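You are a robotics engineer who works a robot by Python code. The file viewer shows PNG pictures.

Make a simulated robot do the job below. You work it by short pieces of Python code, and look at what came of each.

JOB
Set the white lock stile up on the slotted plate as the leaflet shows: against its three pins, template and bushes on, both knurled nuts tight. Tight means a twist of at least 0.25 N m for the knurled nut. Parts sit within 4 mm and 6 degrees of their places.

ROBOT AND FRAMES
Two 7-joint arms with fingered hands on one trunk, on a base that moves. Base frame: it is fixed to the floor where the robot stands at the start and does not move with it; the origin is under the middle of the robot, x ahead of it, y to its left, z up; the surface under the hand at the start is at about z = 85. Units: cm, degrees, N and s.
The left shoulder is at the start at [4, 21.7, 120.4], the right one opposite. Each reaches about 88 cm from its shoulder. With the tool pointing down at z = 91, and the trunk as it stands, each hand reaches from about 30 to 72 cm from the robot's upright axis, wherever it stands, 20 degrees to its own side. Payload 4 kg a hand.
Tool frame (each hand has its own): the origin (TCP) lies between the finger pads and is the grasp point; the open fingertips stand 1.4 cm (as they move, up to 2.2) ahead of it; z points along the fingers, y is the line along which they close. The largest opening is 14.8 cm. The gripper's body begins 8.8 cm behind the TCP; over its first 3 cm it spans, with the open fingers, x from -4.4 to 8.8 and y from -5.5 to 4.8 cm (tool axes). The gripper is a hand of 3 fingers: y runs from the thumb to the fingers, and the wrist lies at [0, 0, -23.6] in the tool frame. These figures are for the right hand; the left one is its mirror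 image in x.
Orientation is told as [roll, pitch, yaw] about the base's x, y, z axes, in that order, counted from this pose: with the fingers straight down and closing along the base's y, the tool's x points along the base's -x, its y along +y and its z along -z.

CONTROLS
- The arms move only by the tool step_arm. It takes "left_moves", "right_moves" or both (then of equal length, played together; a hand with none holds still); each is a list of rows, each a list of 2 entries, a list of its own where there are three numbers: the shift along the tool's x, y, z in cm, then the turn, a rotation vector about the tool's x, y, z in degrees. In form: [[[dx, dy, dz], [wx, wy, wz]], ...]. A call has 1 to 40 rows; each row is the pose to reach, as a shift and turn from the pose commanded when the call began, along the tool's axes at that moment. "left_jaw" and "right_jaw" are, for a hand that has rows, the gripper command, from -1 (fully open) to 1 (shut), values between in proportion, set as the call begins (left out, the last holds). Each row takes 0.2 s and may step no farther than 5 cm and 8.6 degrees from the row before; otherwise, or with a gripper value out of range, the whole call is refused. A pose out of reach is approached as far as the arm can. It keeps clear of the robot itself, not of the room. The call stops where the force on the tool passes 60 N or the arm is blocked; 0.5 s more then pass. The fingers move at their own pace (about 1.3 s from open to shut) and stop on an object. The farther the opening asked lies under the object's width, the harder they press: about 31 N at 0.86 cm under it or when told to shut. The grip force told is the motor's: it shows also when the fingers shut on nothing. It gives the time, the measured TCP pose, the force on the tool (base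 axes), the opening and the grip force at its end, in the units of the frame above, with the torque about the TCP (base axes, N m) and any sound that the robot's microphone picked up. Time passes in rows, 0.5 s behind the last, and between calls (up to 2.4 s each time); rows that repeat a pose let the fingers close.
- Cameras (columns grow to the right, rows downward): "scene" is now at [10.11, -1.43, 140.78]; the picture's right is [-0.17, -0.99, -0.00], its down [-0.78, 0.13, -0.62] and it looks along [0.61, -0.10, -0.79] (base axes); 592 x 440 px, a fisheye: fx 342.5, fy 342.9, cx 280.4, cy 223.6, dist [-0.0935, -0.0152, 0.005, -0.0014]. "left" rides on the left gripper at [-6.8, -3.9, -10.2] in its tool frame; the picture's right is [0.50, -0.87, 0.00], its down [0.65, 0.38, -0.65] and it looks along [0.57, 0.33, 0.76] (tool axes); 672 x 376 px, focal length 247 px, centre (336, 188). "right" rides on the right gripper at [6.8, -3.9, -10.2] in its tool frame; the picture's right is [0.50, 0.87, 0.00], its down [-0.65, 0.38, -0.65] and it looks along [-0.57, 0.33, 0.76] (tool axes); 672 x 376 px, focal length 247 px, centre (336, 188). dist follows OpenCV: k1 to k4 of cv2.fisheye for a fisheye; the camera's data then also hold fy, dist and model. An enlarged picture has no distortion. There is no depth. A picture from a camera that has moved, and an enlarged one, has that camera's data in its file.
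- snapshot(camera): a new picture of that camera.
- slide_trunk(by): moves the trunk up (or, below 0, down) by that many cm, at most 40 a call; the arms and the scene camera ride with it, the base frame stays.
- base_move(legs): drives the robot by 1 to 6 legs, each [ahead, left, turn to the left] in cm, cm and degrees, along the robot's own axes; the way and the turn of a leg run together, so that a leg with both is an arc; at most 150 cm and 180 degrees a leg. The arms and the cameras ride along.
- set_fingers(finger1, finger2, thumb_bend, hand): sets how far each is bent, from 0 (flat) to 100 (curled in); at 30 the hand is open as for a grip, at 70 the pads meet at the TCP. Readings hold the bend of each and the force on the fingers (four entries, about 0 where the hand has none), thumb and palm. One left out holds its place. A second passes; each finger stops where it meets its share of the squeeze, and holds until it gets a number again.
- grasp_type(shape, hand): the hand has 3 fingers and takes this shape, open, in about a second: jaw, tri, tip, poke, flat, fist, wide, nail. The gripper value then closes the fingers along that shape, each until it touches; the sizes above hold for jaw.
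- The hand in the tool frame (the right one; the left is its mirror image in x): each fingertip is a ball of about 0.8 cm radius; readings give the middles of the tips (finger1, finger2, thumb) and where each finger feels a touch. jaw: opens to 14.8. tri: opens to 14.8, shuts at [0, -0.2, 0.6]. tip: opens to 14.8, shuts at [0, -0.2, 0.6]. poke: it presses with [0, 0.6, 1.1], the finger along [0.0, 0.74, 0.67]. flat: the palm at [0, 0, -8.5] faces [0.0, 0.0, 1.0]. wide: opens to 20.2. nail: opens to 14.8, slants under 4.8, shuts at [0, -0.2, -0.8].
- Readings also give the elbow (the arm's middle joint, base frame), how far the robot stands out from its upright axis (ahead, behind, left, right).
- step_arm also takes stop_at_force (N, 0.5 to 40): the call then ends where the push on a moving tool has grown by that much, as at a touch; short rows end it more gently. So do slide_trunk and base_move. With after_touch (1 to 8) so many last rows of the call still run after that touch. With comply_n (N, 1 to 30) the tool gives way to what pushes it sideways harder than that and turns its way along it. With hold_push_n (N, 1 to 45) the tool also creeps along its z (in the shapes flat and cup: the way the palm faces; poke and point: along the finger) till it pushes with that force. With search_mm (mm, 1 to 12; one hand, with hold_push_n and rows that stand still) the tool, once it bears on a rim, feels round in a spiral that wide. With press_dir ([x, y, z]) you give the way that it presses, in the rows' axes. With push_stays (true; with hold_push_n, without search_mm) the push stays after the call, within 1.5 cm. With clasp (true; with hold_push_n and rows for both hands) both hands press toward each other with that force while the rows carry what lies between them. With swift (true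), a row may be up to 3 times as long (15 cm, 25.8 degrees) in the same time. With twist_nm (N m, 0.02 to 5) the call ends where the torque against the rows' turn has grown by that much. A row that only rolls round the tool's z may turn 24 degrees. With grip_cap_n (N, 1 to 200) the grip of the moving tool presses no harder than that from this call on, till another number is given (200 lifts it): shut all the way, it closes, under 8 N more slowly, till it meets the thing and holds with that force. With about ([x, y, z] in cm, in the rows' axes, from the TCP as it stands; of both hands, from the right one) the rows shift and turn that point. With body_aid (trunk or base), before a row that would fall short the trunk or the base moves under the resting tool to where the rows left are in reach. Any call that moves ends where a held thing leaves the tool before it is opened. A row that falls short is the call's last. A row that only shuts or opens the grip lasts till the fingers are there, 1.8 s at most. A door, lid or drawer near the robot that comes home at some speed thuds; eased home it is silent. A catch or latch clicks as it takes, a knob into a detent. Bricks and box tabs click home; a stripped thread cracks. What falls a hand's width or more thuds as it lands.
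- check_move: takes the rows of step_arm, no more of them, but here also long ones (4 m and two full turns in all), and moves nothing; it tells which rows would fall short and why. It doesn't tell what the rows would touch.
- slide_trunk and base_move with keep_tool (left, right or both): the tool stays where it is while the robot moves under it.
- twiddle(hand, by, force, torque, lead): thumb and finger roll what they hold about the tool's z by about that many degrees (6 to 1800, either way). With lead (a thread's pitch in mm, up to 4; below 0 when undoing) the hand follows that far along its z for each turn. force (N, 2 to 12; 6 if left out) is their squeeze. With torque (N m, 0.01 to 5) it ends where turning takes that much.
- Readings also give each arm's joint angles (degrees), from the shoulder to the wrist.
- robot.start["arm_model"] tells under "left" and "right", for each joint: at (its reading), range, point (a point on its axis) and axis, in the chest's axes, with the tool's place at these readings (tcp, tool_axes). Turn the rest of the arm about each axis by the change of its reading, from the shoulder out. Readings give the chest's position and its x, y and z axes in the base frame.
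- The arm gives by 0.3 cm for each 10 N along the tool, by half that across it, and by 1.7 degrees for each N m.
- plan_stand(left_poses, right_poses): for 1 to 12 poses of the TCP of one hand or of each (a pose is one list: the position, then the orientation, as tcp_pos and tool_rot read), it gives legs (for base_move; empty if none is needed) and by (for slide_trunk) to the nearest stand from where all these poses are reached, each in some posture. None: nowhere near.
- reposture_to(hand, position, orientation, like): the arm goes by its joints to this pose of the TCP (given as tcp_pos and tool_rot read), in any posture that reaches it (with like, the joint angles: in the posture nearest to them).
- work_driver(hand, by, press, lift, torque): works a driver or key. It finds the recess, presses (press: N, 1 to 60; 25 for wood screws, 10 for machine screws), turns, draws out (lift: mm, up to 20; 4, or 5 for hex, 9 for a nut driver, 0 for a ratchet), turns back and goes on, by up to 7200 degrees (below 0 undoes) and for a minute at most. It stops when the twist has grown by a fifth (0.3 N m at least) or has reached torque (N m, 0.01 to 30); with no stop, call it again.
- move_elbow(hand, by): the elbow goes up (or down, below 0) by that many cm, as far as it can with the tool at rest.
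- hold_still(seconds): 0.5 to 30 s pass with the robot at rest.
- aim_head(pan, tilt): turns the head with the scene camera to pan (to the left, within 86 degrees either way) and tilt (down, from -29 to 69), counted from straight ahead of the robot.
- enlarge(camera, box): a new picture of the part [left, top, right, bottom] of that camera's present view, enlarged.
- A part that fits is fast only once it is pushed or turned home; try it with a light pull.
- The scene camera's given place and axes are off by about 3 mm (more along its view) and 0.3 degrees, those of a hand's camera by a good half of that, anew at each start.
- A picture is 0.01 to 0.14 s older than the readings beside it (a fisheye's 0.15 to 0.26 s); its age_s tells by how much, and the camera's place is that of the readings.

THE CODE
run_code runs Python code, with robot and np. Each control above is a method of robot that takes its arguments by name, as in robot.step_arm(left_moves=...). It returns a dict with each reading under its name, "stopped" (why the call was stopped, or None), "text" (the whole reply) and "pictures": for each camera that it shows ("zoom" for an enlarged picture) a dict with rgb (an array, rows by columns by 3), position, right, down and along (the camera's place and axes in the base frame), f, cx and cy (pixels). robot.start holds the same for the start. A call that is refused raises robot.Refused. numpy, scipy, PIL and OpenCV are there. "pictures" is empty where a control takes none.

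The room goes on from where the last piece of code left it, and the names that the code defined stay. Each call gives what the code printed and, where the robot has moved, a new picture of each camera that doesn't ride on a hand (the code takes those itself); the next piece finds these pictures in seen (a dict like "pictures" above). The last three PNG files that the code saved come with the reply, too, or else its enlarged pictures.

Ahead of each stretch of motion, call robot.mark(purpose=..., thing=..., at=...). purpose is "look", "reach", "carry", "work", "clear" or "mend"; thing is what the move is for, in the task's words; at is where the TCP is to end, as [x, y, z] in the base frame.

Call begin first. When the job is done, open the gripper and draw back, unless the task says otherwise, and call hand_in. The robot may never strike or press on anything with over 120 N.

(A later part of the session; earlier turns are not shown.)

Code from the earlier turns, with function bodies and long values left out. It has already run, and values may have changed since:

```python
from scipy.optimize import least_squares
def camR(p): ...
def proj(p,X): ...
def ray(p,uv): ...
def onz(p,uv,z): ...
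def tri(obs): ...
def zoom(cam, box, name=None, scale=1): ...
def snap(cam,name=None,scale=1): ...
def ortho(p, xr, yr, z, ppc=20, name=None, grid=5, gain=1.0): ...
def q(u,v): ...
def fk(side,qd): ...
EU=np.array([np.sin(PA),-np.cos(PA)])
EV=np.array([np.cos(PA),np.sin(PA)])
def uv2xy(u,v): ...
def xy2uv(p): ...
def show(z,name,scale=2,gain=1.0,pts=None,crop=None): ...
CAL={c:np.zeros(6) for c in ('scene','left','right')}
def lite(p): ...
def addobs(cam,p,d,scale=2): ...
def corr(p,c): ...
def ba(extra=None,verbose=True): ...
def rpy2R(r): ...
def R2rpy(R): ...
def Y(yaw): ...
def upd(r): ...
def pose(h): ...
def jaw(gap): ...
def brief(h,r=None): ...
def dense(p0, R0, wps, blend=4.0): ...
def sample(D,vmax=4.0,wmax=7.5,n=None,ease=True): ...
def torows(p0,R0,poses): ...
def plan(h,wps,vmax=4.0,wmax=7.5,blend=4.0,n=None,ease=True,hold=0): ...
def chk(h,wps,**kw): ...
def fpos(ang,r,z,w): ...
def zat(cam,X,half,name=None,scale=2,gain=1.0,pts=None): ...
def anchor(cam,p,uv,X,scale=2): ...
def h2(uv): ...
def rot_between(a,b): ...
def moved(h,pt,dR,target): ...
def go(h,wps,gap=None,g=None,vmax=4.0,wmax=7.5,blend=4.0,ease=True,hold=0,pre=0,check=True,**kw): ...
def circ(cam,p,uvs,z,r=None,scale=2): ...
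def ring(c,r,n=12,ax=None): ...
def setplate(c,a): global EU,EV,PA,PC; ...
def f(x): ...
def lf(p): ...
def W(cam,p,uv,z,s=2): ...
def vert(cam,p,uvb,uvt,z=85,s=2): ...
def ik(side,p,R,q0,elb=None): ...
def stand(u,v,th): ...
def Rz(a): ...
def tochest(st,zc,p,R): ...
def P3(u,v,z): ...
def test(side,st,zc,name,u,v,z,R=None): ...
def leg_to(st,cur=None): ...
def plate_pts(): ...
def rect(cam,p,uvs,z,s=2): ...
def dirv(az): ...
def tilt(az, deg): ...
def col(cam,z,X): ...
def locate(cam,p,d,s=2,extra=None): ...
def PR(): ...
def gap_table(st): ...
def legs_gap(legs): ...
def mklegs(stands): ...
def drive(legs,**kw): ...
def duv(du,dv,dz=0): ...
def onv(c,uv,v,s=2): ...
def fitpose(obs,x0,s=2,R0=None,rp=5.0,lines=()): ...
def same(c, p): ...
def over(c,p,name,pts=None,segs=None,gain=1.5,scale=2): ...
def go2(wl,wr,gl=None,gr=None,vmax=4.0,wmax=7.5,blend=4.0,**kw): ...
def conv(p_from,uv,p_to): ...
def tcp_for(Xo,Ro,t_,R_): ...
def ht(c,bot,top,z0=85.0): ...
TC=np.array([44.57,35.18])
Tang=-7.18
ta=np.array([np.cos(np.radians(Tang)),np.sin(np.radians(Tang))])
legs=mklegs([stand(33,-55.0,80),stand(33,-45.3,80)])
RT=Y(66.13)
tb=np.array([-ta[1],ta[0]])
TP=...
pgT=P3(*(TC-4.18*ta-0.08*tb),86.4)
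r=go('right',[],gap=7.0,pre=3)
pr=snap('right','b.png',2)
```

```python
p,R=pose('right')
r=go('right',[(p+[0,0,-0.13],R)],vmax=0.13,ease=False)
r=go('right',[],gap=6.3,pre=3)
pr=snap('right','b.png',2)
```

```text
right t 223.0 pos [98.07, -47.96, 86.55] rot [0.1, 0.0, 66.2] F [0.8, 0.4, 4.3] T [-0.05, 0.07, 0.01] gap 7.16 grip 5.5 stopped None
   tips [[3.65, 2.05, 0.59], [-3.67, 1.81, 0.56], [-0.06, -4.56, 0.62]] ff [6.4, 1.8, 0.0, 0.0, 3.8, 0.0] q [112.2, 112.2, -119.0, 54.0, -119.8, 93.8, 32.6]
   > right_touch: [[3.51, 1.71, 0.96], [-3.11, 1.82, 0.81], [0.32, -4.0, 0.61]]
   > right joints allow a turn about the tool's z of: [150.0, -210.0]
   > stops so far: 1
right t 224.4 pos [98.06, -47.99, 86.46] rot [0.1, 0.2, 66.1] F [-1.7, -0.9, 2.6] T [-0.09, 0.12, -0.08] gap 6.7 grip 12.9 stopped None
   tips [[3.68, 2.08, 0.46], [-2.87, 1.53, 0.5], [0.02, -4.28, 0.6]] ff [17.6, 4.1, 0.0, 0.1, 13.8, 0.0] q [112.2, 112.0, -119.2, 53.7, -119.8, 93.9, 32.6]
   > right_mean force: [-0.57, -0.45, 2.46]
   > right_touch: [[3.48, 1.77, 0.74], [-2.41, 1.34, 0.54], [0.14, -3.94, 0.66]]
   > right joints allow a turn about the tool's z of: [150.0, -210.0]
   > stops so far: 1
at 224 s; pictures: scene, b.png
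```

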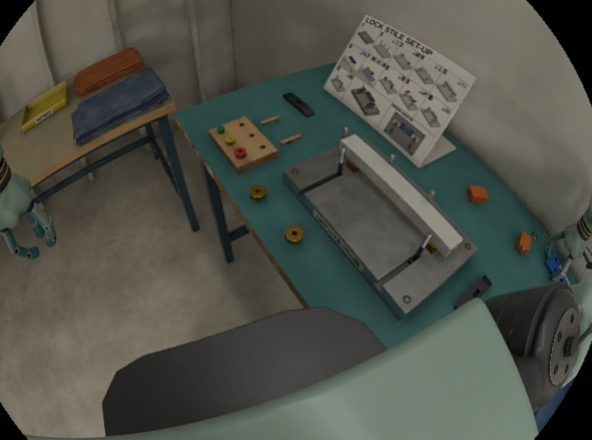

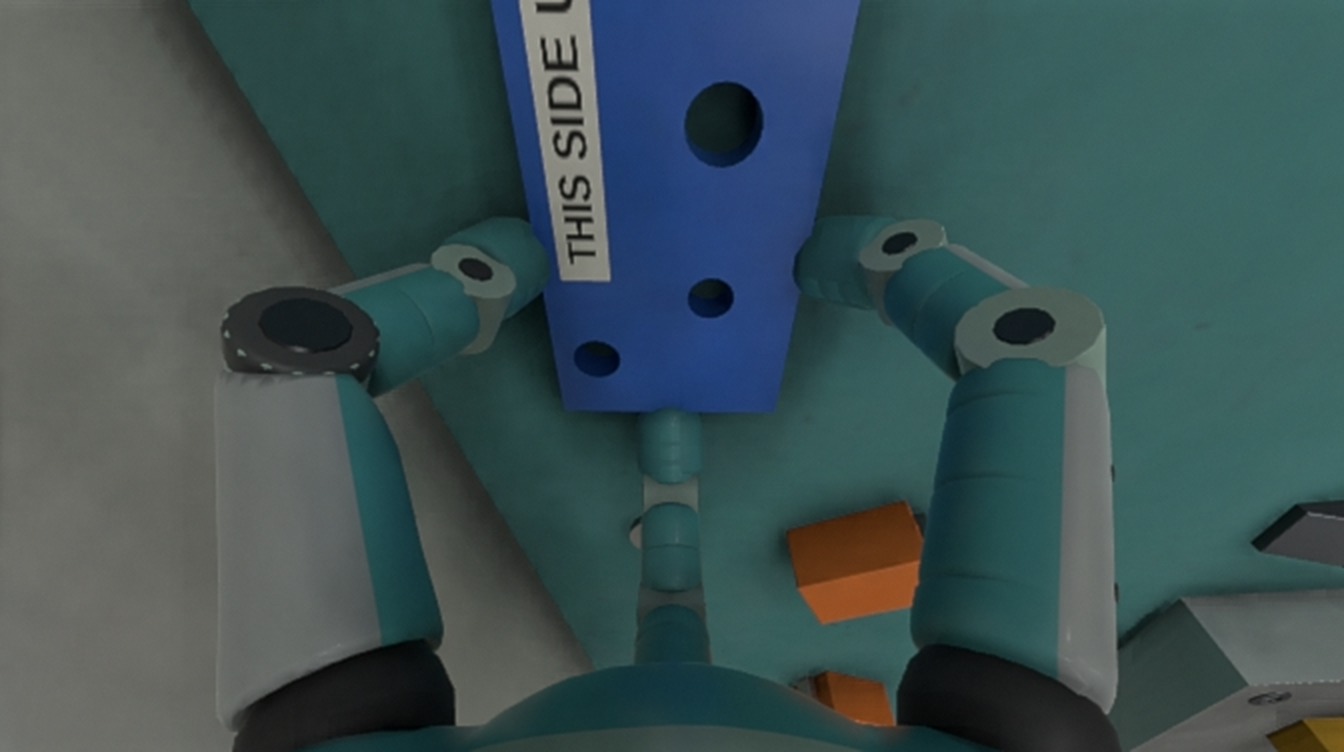

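```python
p,R=pose('right')
robot.mark(purpose="carry", thing="blue template", at=P3(-5.0,4.3,95.5).round(1).tolist())
r=go('right',[(p+[0,0,2.5],R)],vmax=0.7)
pr=snap('right','b.png',2)
zs=zat('scene',P3(44.5,35,88),28,'a.png',gain=1.5)
```

```text
right t 226.1 pos [98.18, -48.01, 88.88] rot [0.0, -0.5, 66.0] F [-0.6, 0.4, -2.3] T [0.13, 0.04, 0.0] gap 6.71 grip 14.1 stopped None
   tips [[3.77, 2.0, 0.55], [-2.87, 1.53, 0.5], [-0.01, -4.47, 0.65]] ff [14.4, 2.8, 0.0, 0.0, 14.7, 0.0] q [106.6, 112.9, -111.8, 56.9, -121.0, 96.5, 33.0]
   > right_touch: [[3.52, 1.69, 0.61], [-2.32, 1.22, 0.51], [0.2, -3.93, 0.55]]
   > right joints allow a turn about the tool's z of: [150.0, -210.0]
   > stops so far: 1
at 226 s; pictures: scene, b.png, a.png
```

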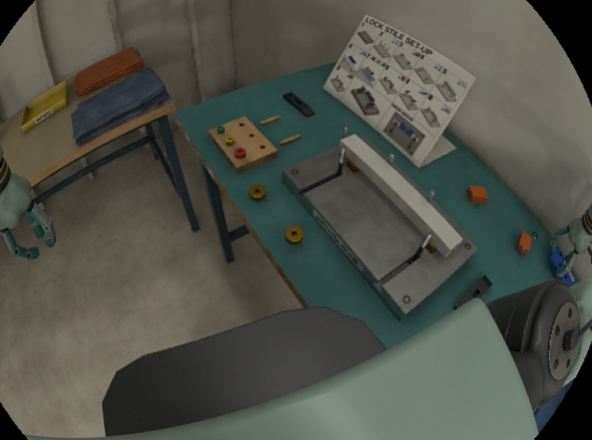

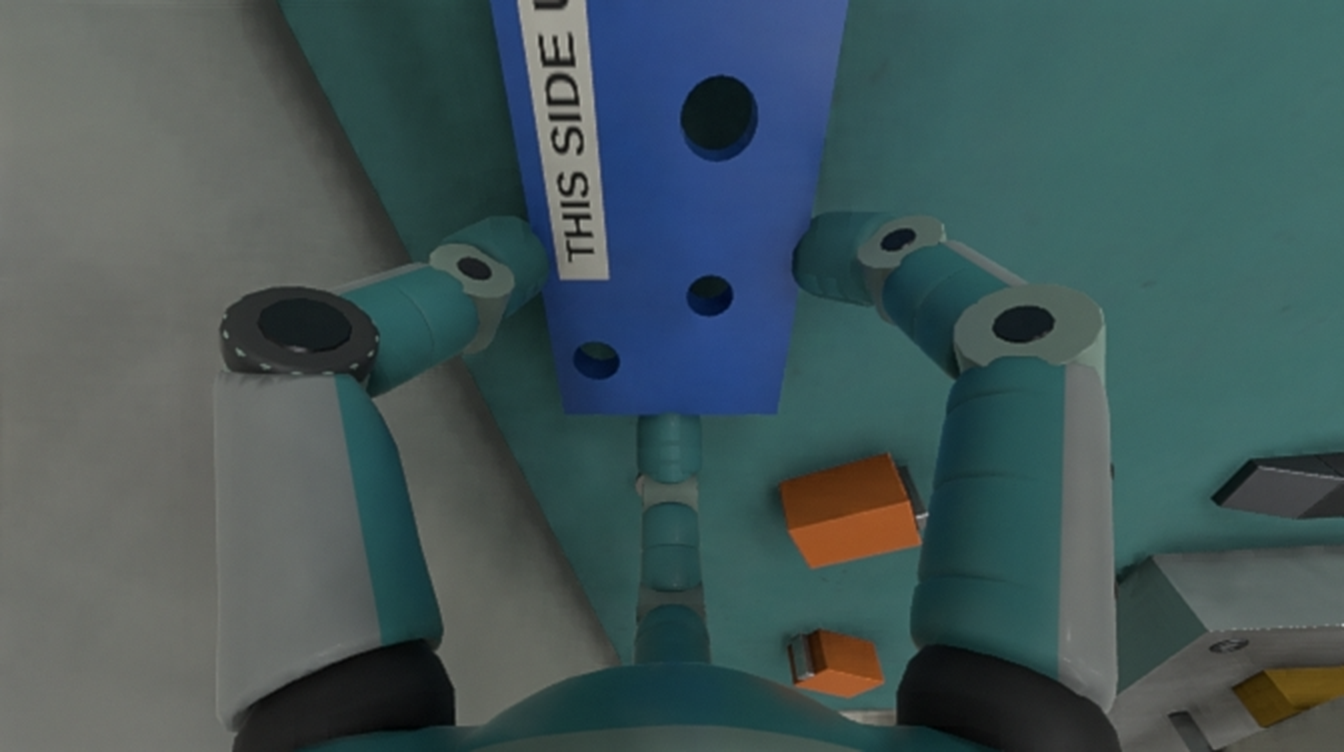

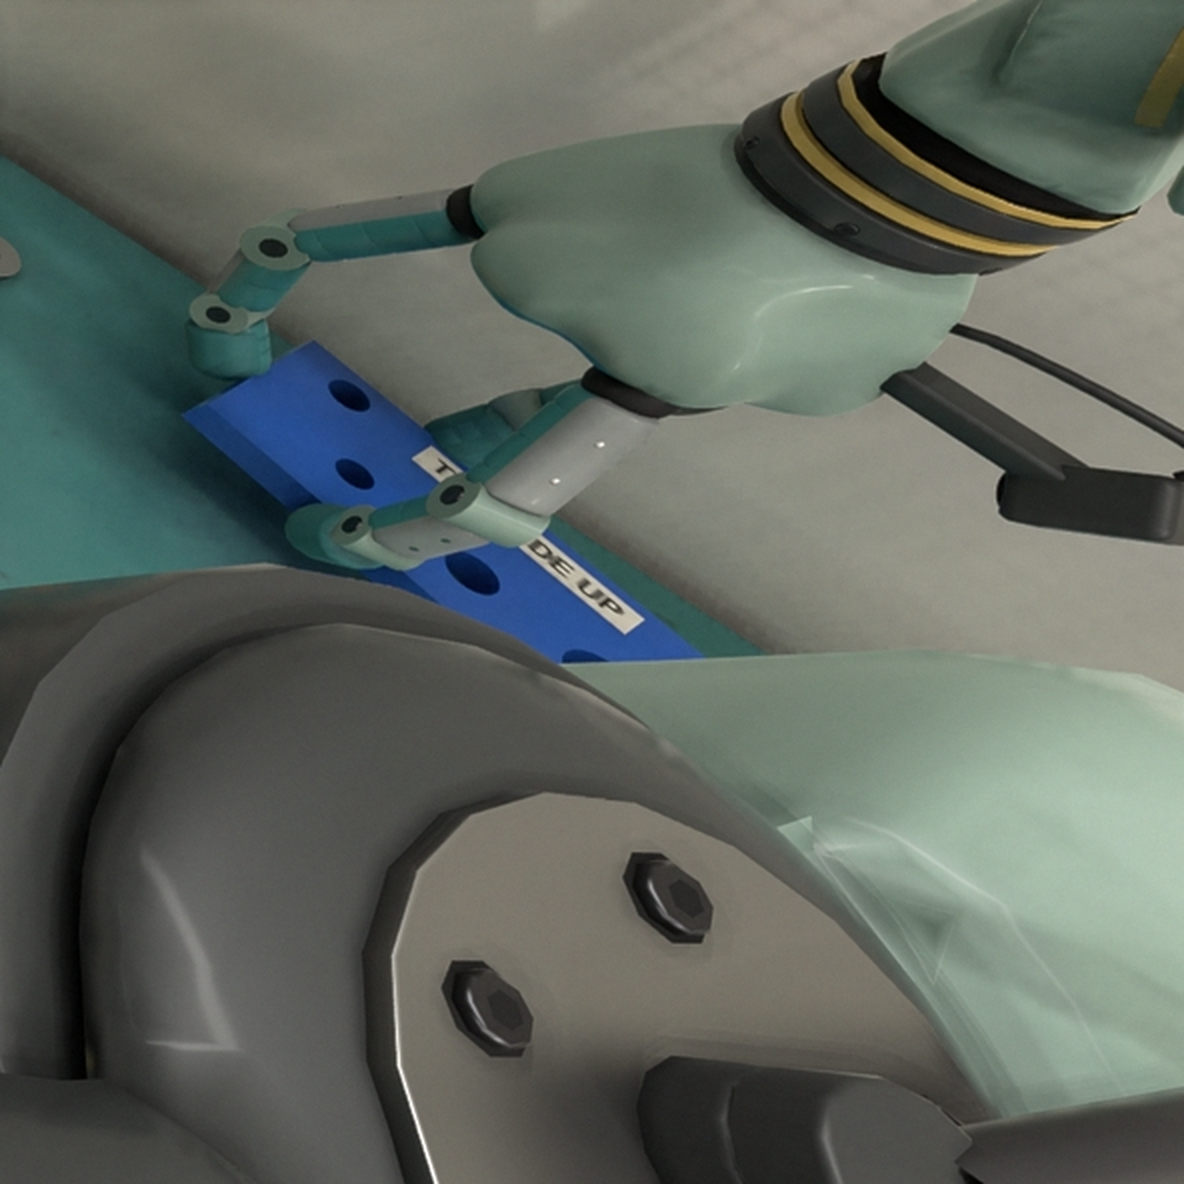

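```python
cr=corr(pr,CAL['right'])
def tm(n): return (*TP[n],0)
obs=[(cr,tm('FL'),(565,414)),(cr,tm('NL'),(777,413)),(cr,tm('p2'),(596,360)),(cr,tm('g'),(709,296)),(cr,tm('y'),(719,117))]
lines=[(cr,(0,3.23,0),(1,0,0),(492,0)),(cr,(0,-3.23,0),(1,0,0),(848,0))]
XT,RTm=fitpose(obs,P3(45,35,88.4),R0=Rz(-7.18)@PR(),lines=lines,rp=20)
p,R=pose('right'); T_t=R.T@(XT-p); T_R=R.T@RTm; print(T_t,T_R)
pr2=snap('right'); print(np.abs(pr2['rgb'].astype(int)-pr['rgb']).mean())
```

```text
fit uv [45.666 35.137] z 88.01 rot(u,v,z) [ 1.32  4.12 -0.11] res [0.04 0.02 0.02 0.04 0.04 0.01 0.  ]
[ 4.633 -2.712  0.833] [[ 0.864 -0.5    0.062]
 [-0.499 -0.866 -0.025]
 [ 0.067 -0.009 -0.998]]
5.268705409912192
at 226 s; pictures: none, as the robot has not moved
```

```python
p,R=pose('right')
w1=tcp_for(P3(38,29,97.5),Rz(-6)@PR(),T_t,T_R)
w2=tcp_for(P3(14,13,101),Rz(-2)@PR(),T_t,T_R)
w3=tcp_for(P3(0,4.3,100),PR(),T_t,T_R)
w4=tcp_for(P3(0,4.3,98.3),PR(),T_t,T_R)
r=go('right',[(p+[0,0,3],R),w1,w2,w3,w4],vmax=2.6,blend=4)
pr=snap('right','b.png',2)
zs=zat('scene',P3(0,4.3,96),48,'a.png',gain=1.4)
```

```text
right t 231.9 pos [56.81, -10.76, 98.59] rot [-1.7, 4.1, 73.2] F [1.2, 0.1, 0.0] T [-0.11, -0.08, 0.05] gap 6.68 grip 14.6 stopped None
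   tips [[3.67, 2.1, 0.67], [-2.91, 1.63, 0.4], [0.03, -4.32, 0.59]] ff [13.2, 4.7, 0.0, 0.0, 14.2, 0.0] q [90.1, 64.5, -88.2, 96.1, -127.4, 117.6, 101.8]
   > right_touch: [[3.51, 1.67, 0.54], [-2.39, 1.34, 0.2], [0.18, -3.95, 0.43]]
   > right joints allow a turn about the tool's z of: [90.0, -280.0]
   > stops so far: 1
at 232 s; pictures: scene, b.png, a.png
```

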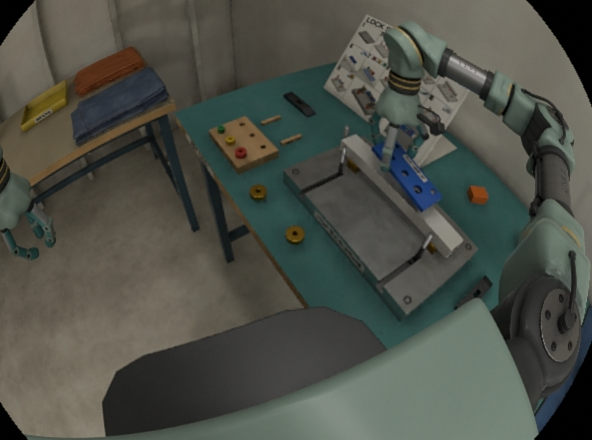

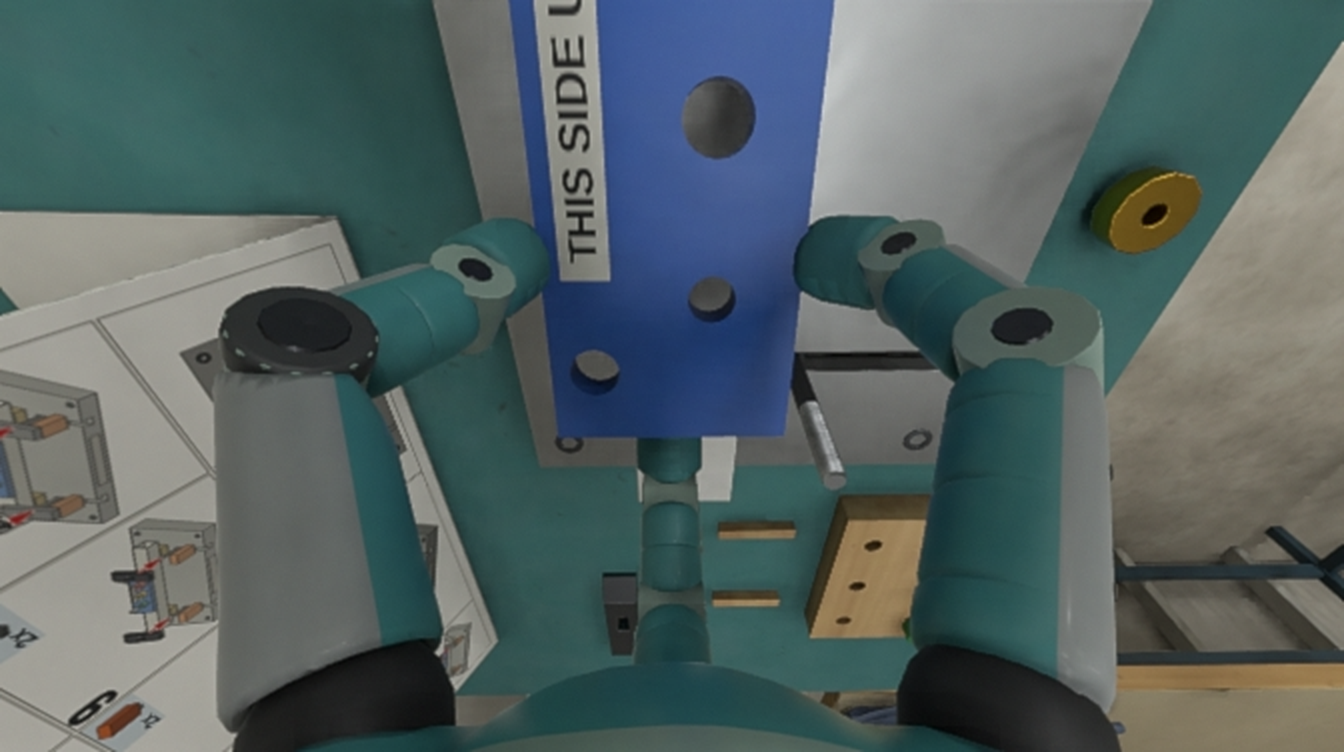

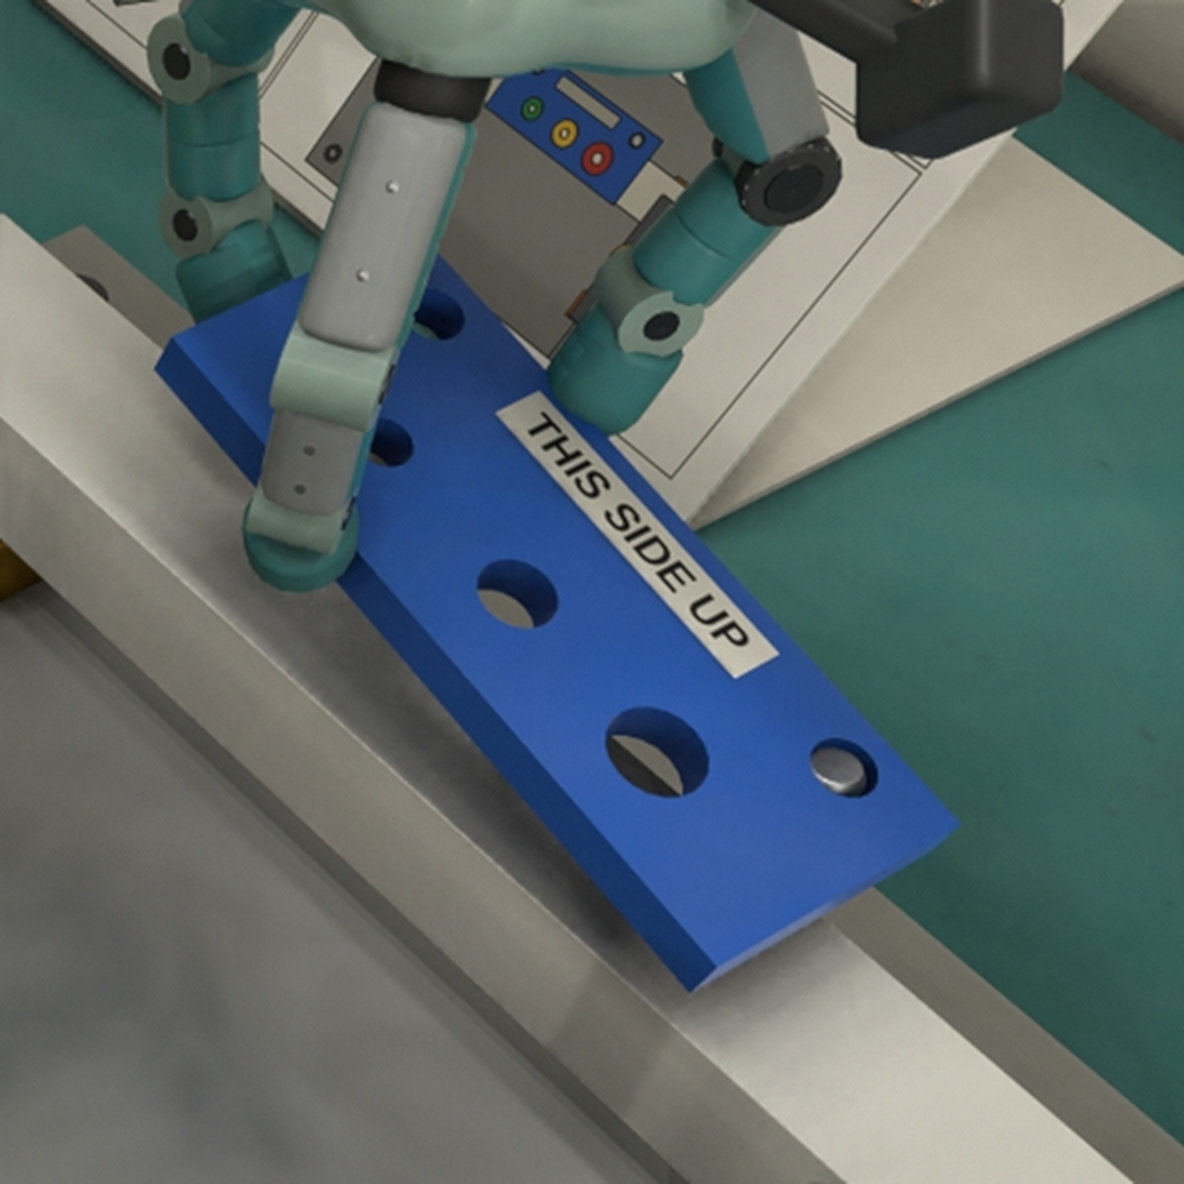

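```python
cr=locate('right',pr,{'sFL':(569,443),'sNL':(917,439),'cFL':(541,467)})
czs=corr(zs,CAL['scene'])
obs=[(cr,tm('FL'),(557,437)),(cr,tm('NL'),(784,435)),(cr,tm('p2'),(595,372)),(cr,tm('g'),(711,299)),(cr,tm('y'),(718,117)),
 (czs,tm('NL'),(174,339)),(czs,tm('NR'),(718,966)),(czs,tm('FR'),(961,823)),(czs,tm('p3'),(844,768)),(czs,tm('r'),(657,752)),(czs,tm('y'),(517,594)),
 (czs,(8,-3.23,-1),(690,994)),(czs,(-8,-3.23,-1),(154,370))]
lines=[(cr,(0,3.23,0),(1,0,0),(509,0)),(cr,(0,-3.23,0),(1,0,0),(834,0))]
XT,RTm=fitpose(obs,P3(0,4.3,97.5),lines=lines,rp=40)
for n in ('p2','p3'):
    for dz in (0,-1):
        x=XT+RTm@np.array([*TP[n],dz]); print(n,dz,xy2uv(x),x[2].round(2))
print('pin3 top',xy2uv(onz(czs,h2((838,769)),96.5)))
```

```text
locate right [ 0.09  0.01 -0.11 -0.03  0.03  0.11] res 0.037
  fit uv [-0.024  4.15 ] z 97.86 rot(u,v,z) [-1.09 10.16 -0.47] res [0.01 0.1  0.07 0.1  0.11 0.06 0.03 0.1  0.07 0.04 0.05 0.03 0.08 0.06 0.07]
p2 0 [-5.917  6.258] 98.87
p2 -1 [-6.093  6.24 ] 97.89
p3 0 [5.895 6.141] 96.76
p3 -1 [5.718 6.123] 95.77
pin3 top [5.671 6.324]
at 232 s; pictures: none, as the robot has not moved
```

```python
p,R=pose('right')
d=np.array([*(0.13*EV+0.06*EU),-0.95])
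r=go('right',[(p+d,R)],vmax=0.25,stop_at_force=4)
pr=snap('right','b.png',2)
zs=zat('scene',P3(0,4.3,96),48,'a.png',gain=1.4)
zr=zat('right',P3(-6,6.35,97),25,'c.png',gain=1.4)
```

```text
right t 234.0 pos [57.07, -10.76, 97.63] rot [-1.4, 3.7, 73.2] F [0.0, -1.0, -0.9] T [-0.08, -0.04, 0.0] gap 6.68 grip 13.8 stopped None
   tips [[3.67, 2.1, 0.67], [-3.0, 1.39, 0.46], [-0.03, -4.3, 0.66]] ff [12.6, 6.1, 0.1, 0.1, 13.3, 0.1] q [88.5, 64.8, -87.7, 96.1, -127.1, 115.7, 102.5]
   > right_touch: [[3.39, 1.65, 0.61], [-2.45, 1.1, 0.42], [0.26, -3.86, 0.55]]
   > right joints allow a turn about the tool's z of: [90.0, -280.0]
   > stops so far: 1
at 234 s; pictures: scene, b.png, a.png, c.png
```

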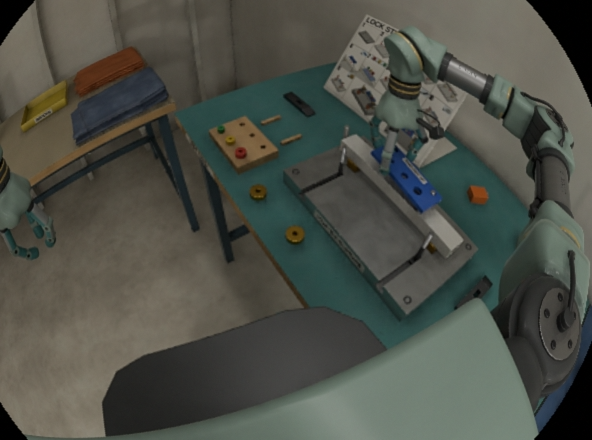

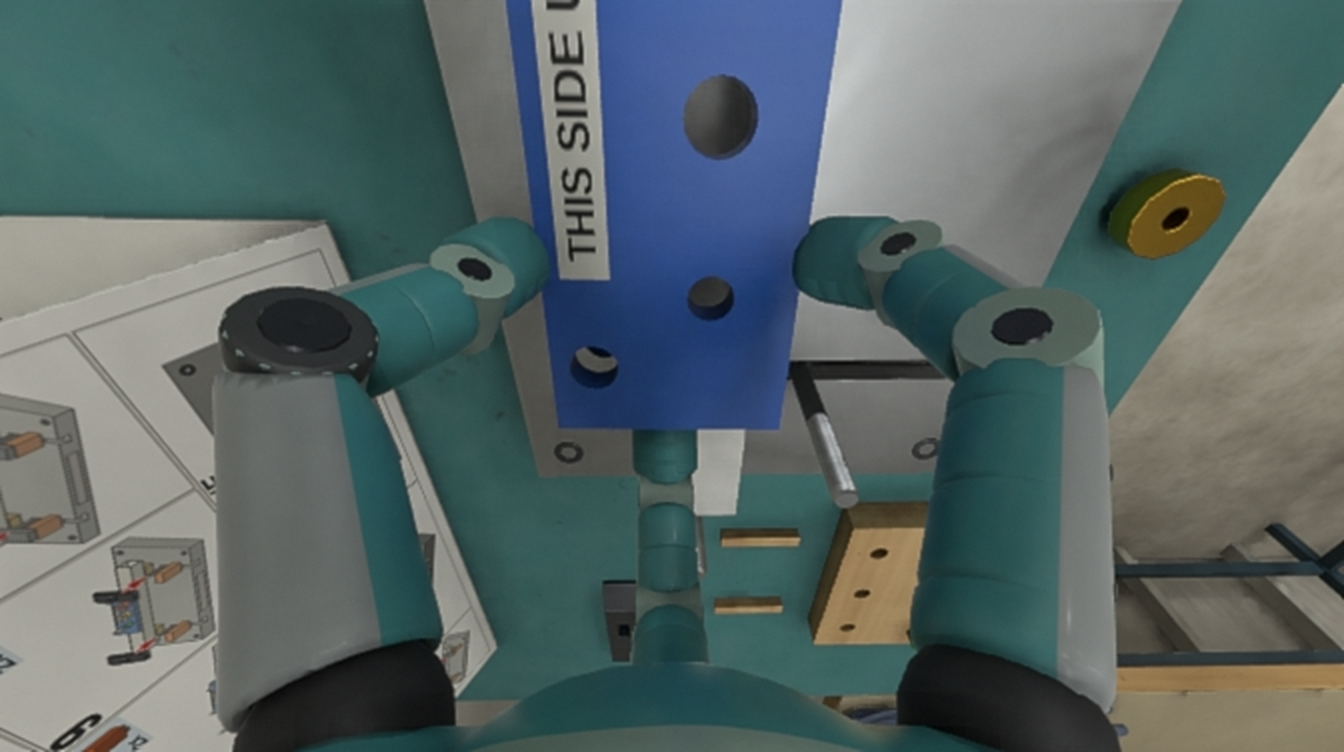

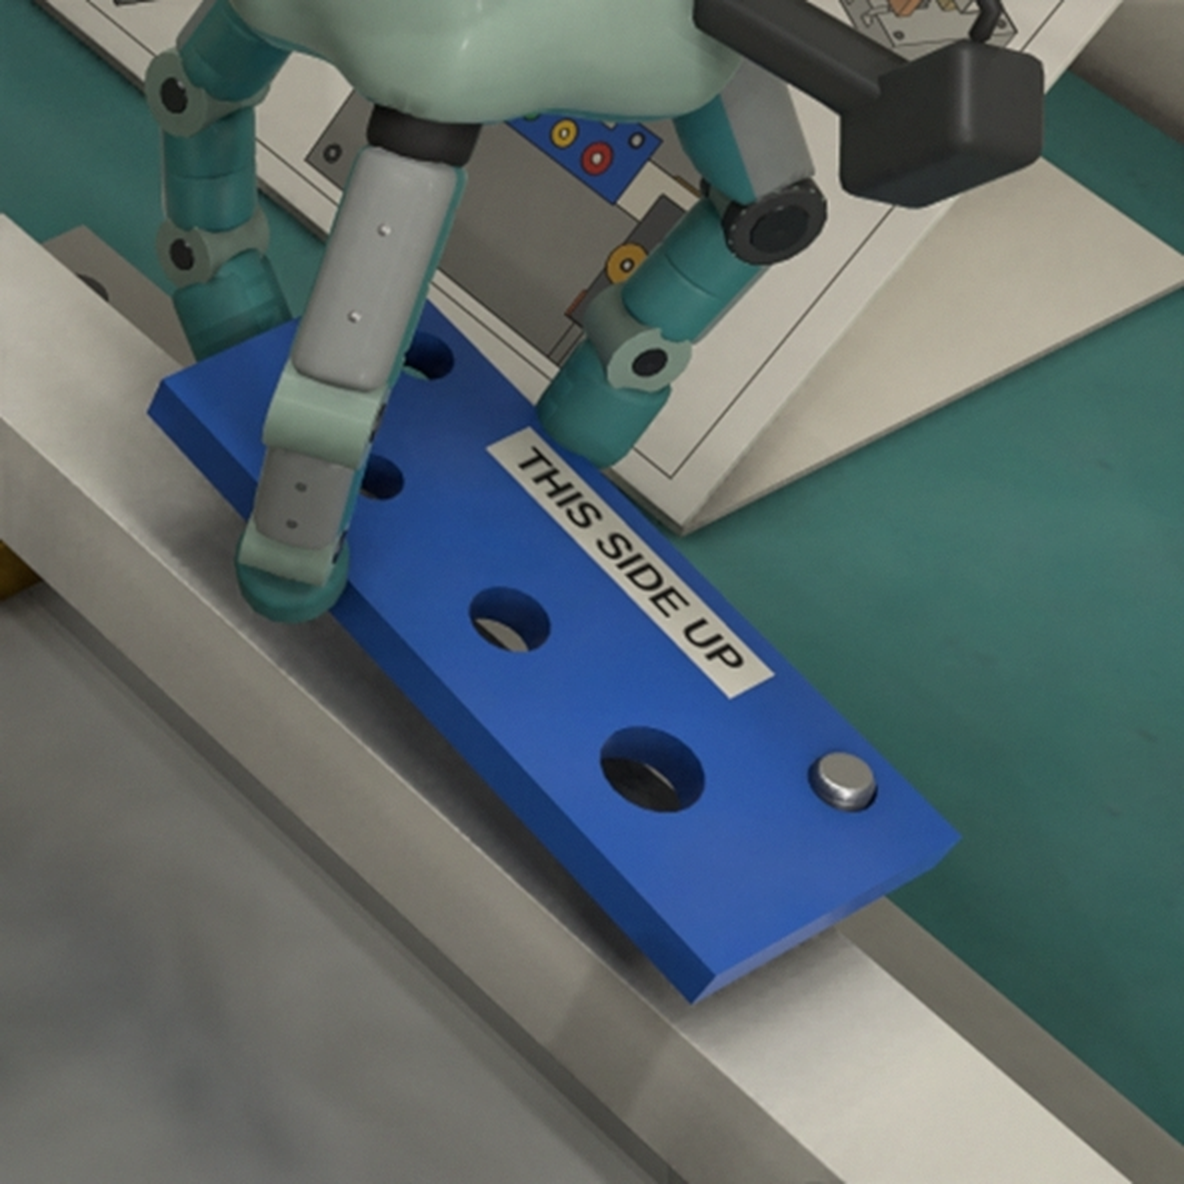

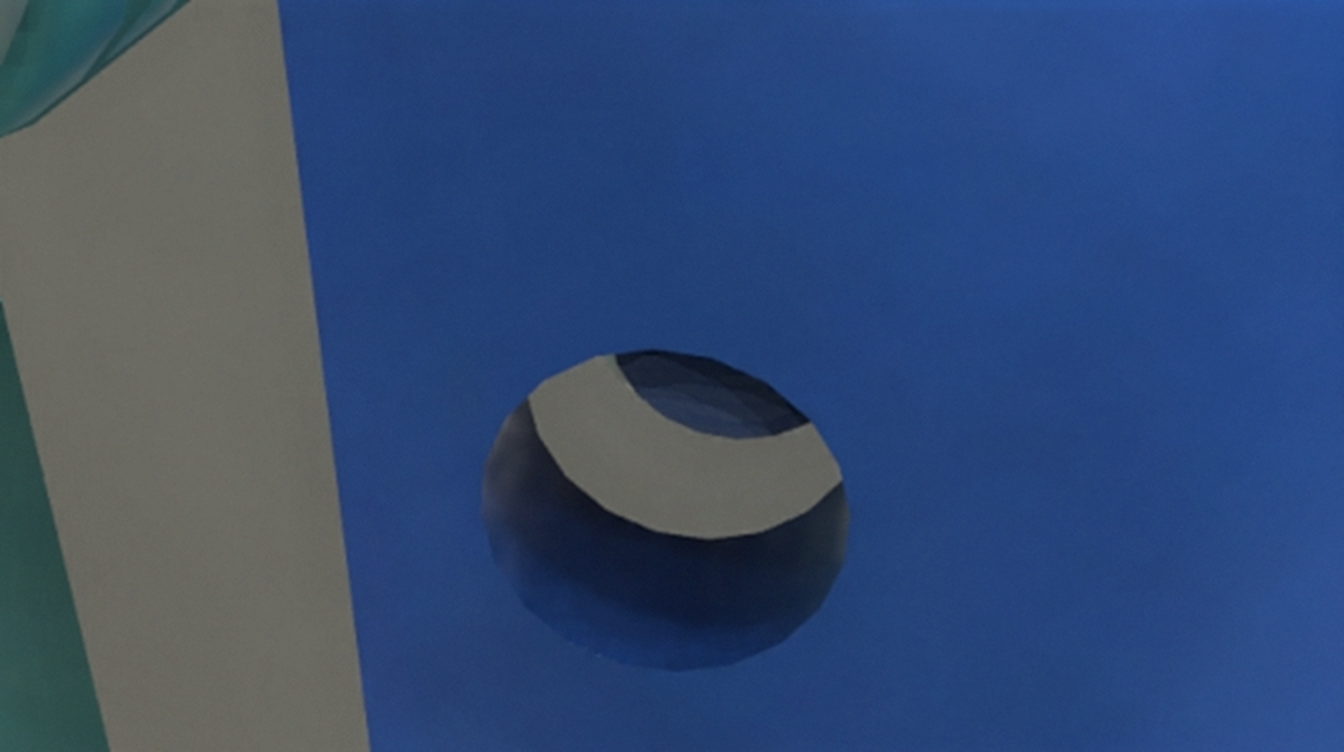

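```python
cr=locate('right',pr,{'sFL':(568,452),'sNL':(927,448),'cFL':(539,476)})
czs=corr(zs,CAL['scene']); czr=same(cr,zr)
obs=[(cr,tm('FL'),(559,429)),(cr,tm('NL'),(779,429)),(czr,tm('p2'),(666,510)),(cr,tm('g'),(710,298)),(cr,tm('y'),(720,116)),
 (czs,tm('NL'),(163,382)),(czs,tm('NR'),(716,974)),(czs,tm('FR'),(962,836)),(czs,tm('p3'),(842,781)),(czs,tm('r'),(652,769)),(czs,tm('y'),(510,620)),
 (czs,(8,-3.23,-1),(692,1004)),(czs,(-8,-3.23,-1),(147,411))]
lines=[(cr,(0,3.23,0),(1,0,0),(506,0)),(cr,(0,-3.23,0),(1,0,0),(843,0))]
XT,RTm=fitpose(obs,P3(0,4.3,97.5),lines=lines,rp=40)
for n in ('p2','p3'):
    for dz in (0,-1):
        x=XT+RTm@np.array([*TP[n],dz]); print(n,dz,xy2uv(x),x[2].round(2))
print('pin3 top',xy2uv(onz(czs,h2((846,773)),96.5)))
zb=(XT+RTm@np.array([*TP['p2'],-1]))[2]
def cfit(c,pts,z,r0):
    P=np.array([xy2uv(onz(c,h2(q),z)) for q in pts]); s=least_squares(lambda x:np.linalg.norm(P-x,axis=1)-r0,P.mean(0)+[0.3,0]); return s.x.round(2),np.abs(s.fun).max().round(3)
print('hole bottom',cfit(czr,[(529,398),(565,475),(630,522),(710,539),(790,520),(842,482)],zb,0.66))
for z,r0 in ((96.4,0.56),(96.3,0.6)): print('pin top',cfit(czr,[(615,357),(640,400),(690,430),(745,438),(808,422)],z,r0))
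```

```text
locate right [-0.02 -0.05  0.02  0.01 -0.06 -0.  ] res 0.032
  fit uv [-0.026  4.257] z 97.14 rot(u,v,z) [-1.27  6.5  -0.97] res [0.08 0.1  0.05 0.06 0.04 0.08 0.04 0.05 0.08 0.02 0.01 0.02 0.12 0.1  0.06]
p2 0 [-5.955  6.415] 97.77
p2 -1 [-6.068  6.394] 96.77
p3 0 [5.966 6.197] 96.41
p3 -1 [5.853 6.175] 95.42
pin3 top [5.827 6.382]
hole bottom (array([-6.12,  6.37]), np.float64(0.012))
pin top (array([-6.  ,  6.24]), np.float64(0.026))
pin top (array([-6.03,  6.24]), np.float64(0.033))
at 234 s; pictures: none, as the robot has not moved
```

```python
p,R=pose('right')
d=np.array([*(-0.10*EV+0.07*EU),0])
pin_=XT+RTm@np.array([-2.8,0,-0.2])
Rv=Y(73.9)
pn,Rn=moved('right',pin_,Rv@R.T,pin_+d+[0,0,-2.5])
r=go('right',[(p+d+[0,0,-0.1],R),(p+d+[0,0,-0.9],R),(pn,Rn)],vmax=0.22,wmax=1.0,blend=0.1,ease=False,stop_at_force=6)
pr=snap('right','b.png',2)
zs=zat('scene',P3(0,4.3,96),48,'a.png',gain=1.4)
```

```text
right t 236.7 pos [56.82, -10.96, 95.41] rot [-0.3, 0.5, 74.0] F [-0.9, 0.3, -0.4] T [-0.16, 0.0, 0.03] gap 6.67 grip 13.2 stopped None
   tips [[3.69, 2.08, 0.55], [-2.95, 1.25, 0.43], [-0.01, -4.4, 0.6]] ff [12.6, 5.5, 0.0, 0.0, 12.3, 0.0] q [83.8, 66.9, -85.6, 100.0, -127.4, 108.7, 107.0]
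   > right_touch: [[3.43, 1.69, 0.5], [-2.49, 1.0, 0.41], [0.19, -3.94, 0.64]]
   > right joints allow a turn about the tool's z of: [70.0, -290.0]
   > stops so far: 1
at 237 s; pictures: scene, b.png, a.png
```

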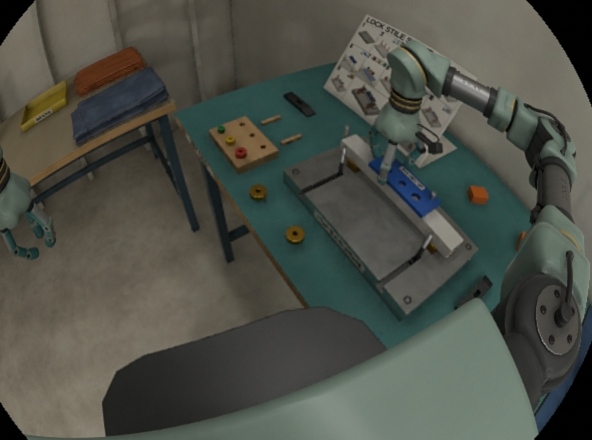

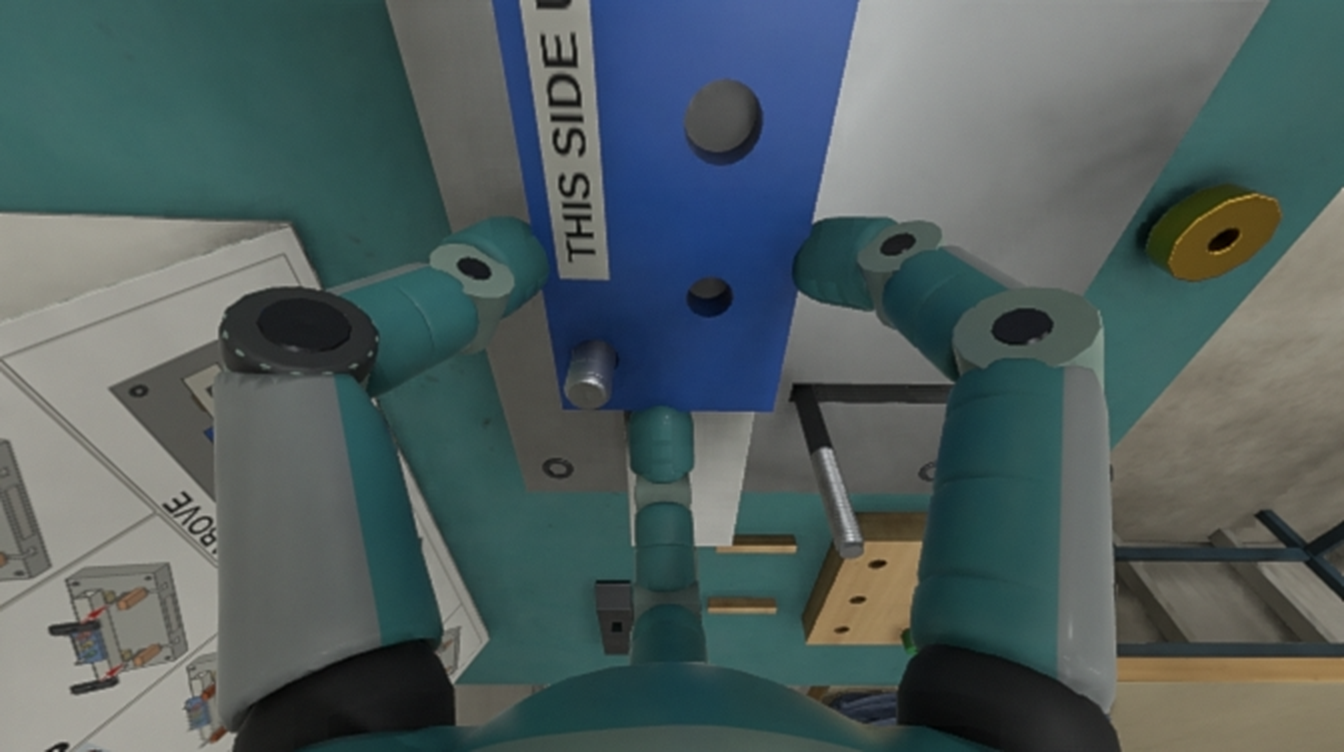

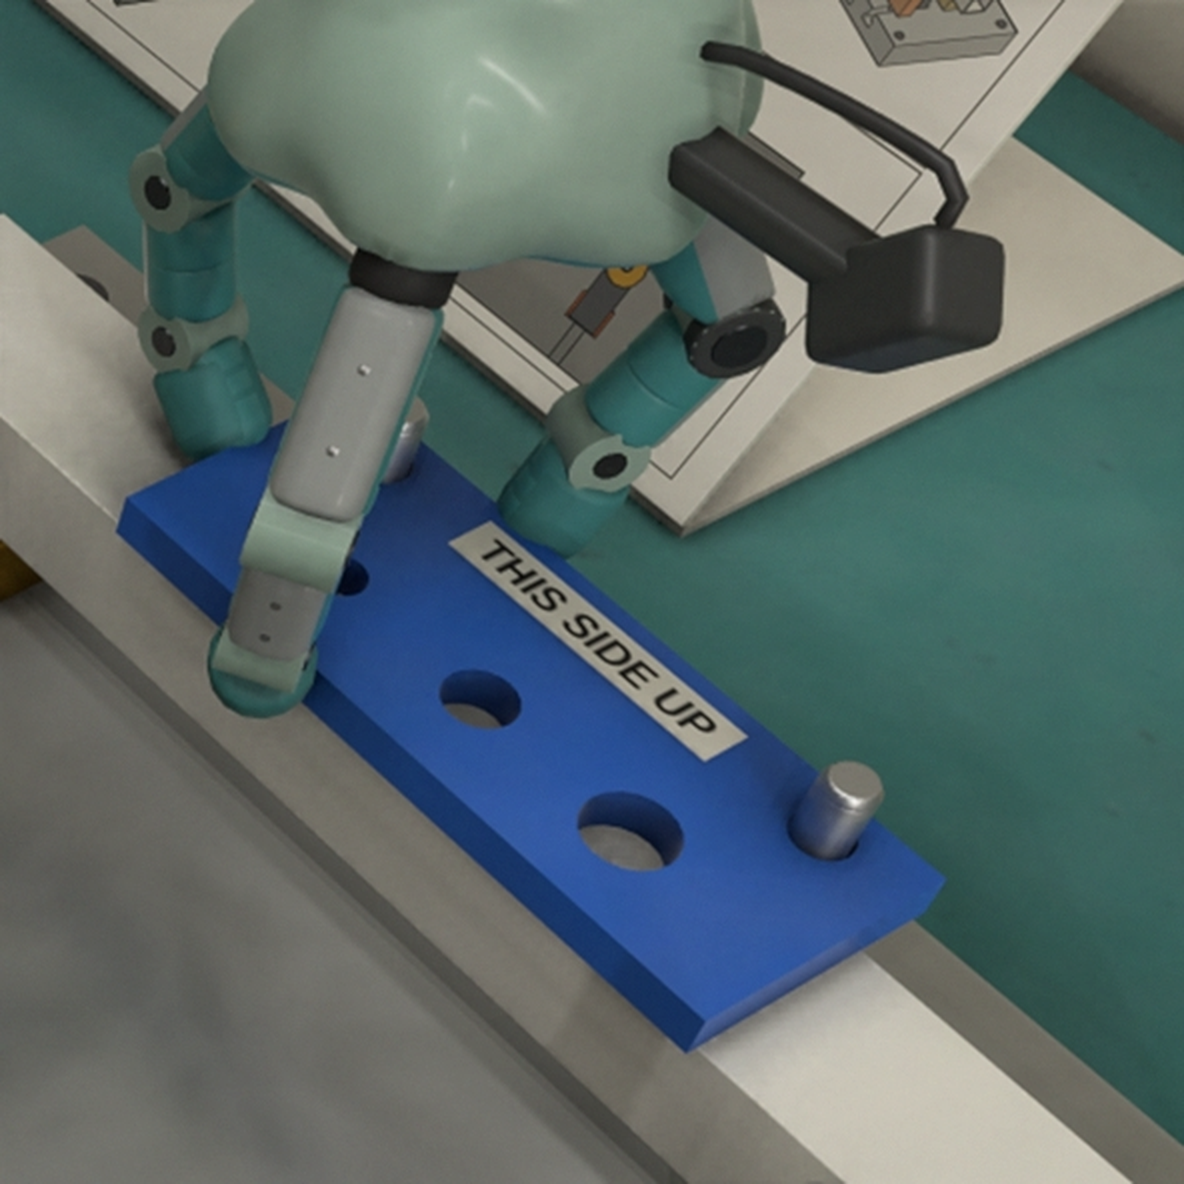

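```python
p,R=pose('right')
robot.mark(purpose="clear", thing="blue template", at=(p+[0,0,6]).round(1).tolist())
r=go('right',[(p+[0,0,6],R)],gap=8.4,pre=1,vmax=2.5)
zs=zat('scene',P3(0,4.3,96),48,'a.png',gain=1.4); zTpl=zs
stC=stand(15,-53,80)
for n,x in dict(green=(-41.5,-17,88.9),red=(-30.5,-17,88.9),pg=(-4,3.3,96.5),pr=(4,3.3,96.5)).items(): test('right',stC,121.4,n,*x,Y(130))
robot.mark(purpose="reach", thing="green bush", at=P3(-41.5,-17,88.9).round(1).tolist())
r=drive(mklegs([stC]))
zB=zat('scene',P3(-36,-17,88),30,'b.png',gain=1.4)
```

```text
right t 239.2 pos [56.81, -10.93, 101.31] rot [-0.1, 0.3, 74.1] F [-0.4, -0.3, -0.2] T [-0.02, -0.01, 0.01] gap 8.42 grip 0.1 stopped None
   tips [[4.29, 2.52, 0.62], [-4.32, 2.46, 0.61], [0.07, -5.03, 0.61]] ff [0.1, 0.0, 0.1, 0.0, 0.1, 0.0] q [91.9, 66.9, -85.5, 99.9, -128.1, 118.2, 102.1]
   > right joints allow a turn about the tool's z of: [90.0, -280.0]
   > stops so far: 1
green chest [ 61. -26. -32.] q [  82.   30.  -92.   62. -123.   98.   55.] err 0.0
red chest [ 50. -28. -32.] q [  80.   47.  -92.   96. -127.   98.   72.] err 0.0
pg chest [ 28. -52. -25.] q [  94.  100.  -96.  118. -126.  108.   37.] err 0.0
pr chest [ 20. -54. -25.] q [  92.  113.  -94.  125. -126.  108.   31.] err 0.0
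[[15.93, 11.02, 0.31]] ([(np.float64(1.6), np.float64(9.6))], array([ 14.996, -52.996]), np.float64(80.0014529924592))
right t 241.6 pos [44.84, 4.57, 101.43] rot [0.0, 0.3, 74.4] F [1.1, -0.2, 0.2] T [0.0, 0.02, 0.0] gap 8.42 grip 0.1 stopped None
   tips [[4.29, 2.52, 0.62], [-4.32, 2.46, 0.61], [0.07, -5.03, 0.61]] ff [0.1, 0.0, 0.0, 0.1, 0.1, 0.1] q [91.9, 67.0, -85.5, 100.1, -128.1, 118.3, 102.1]
   > stops so far: 1
[5.93, -43.79, 93.1] [ 15.001 -53.018] th 79.8 gap 9.6 R [-23.103  -4.021] L [-35.634 -71.242]
at 242 s; pictures: scene, a.png, b.png
```

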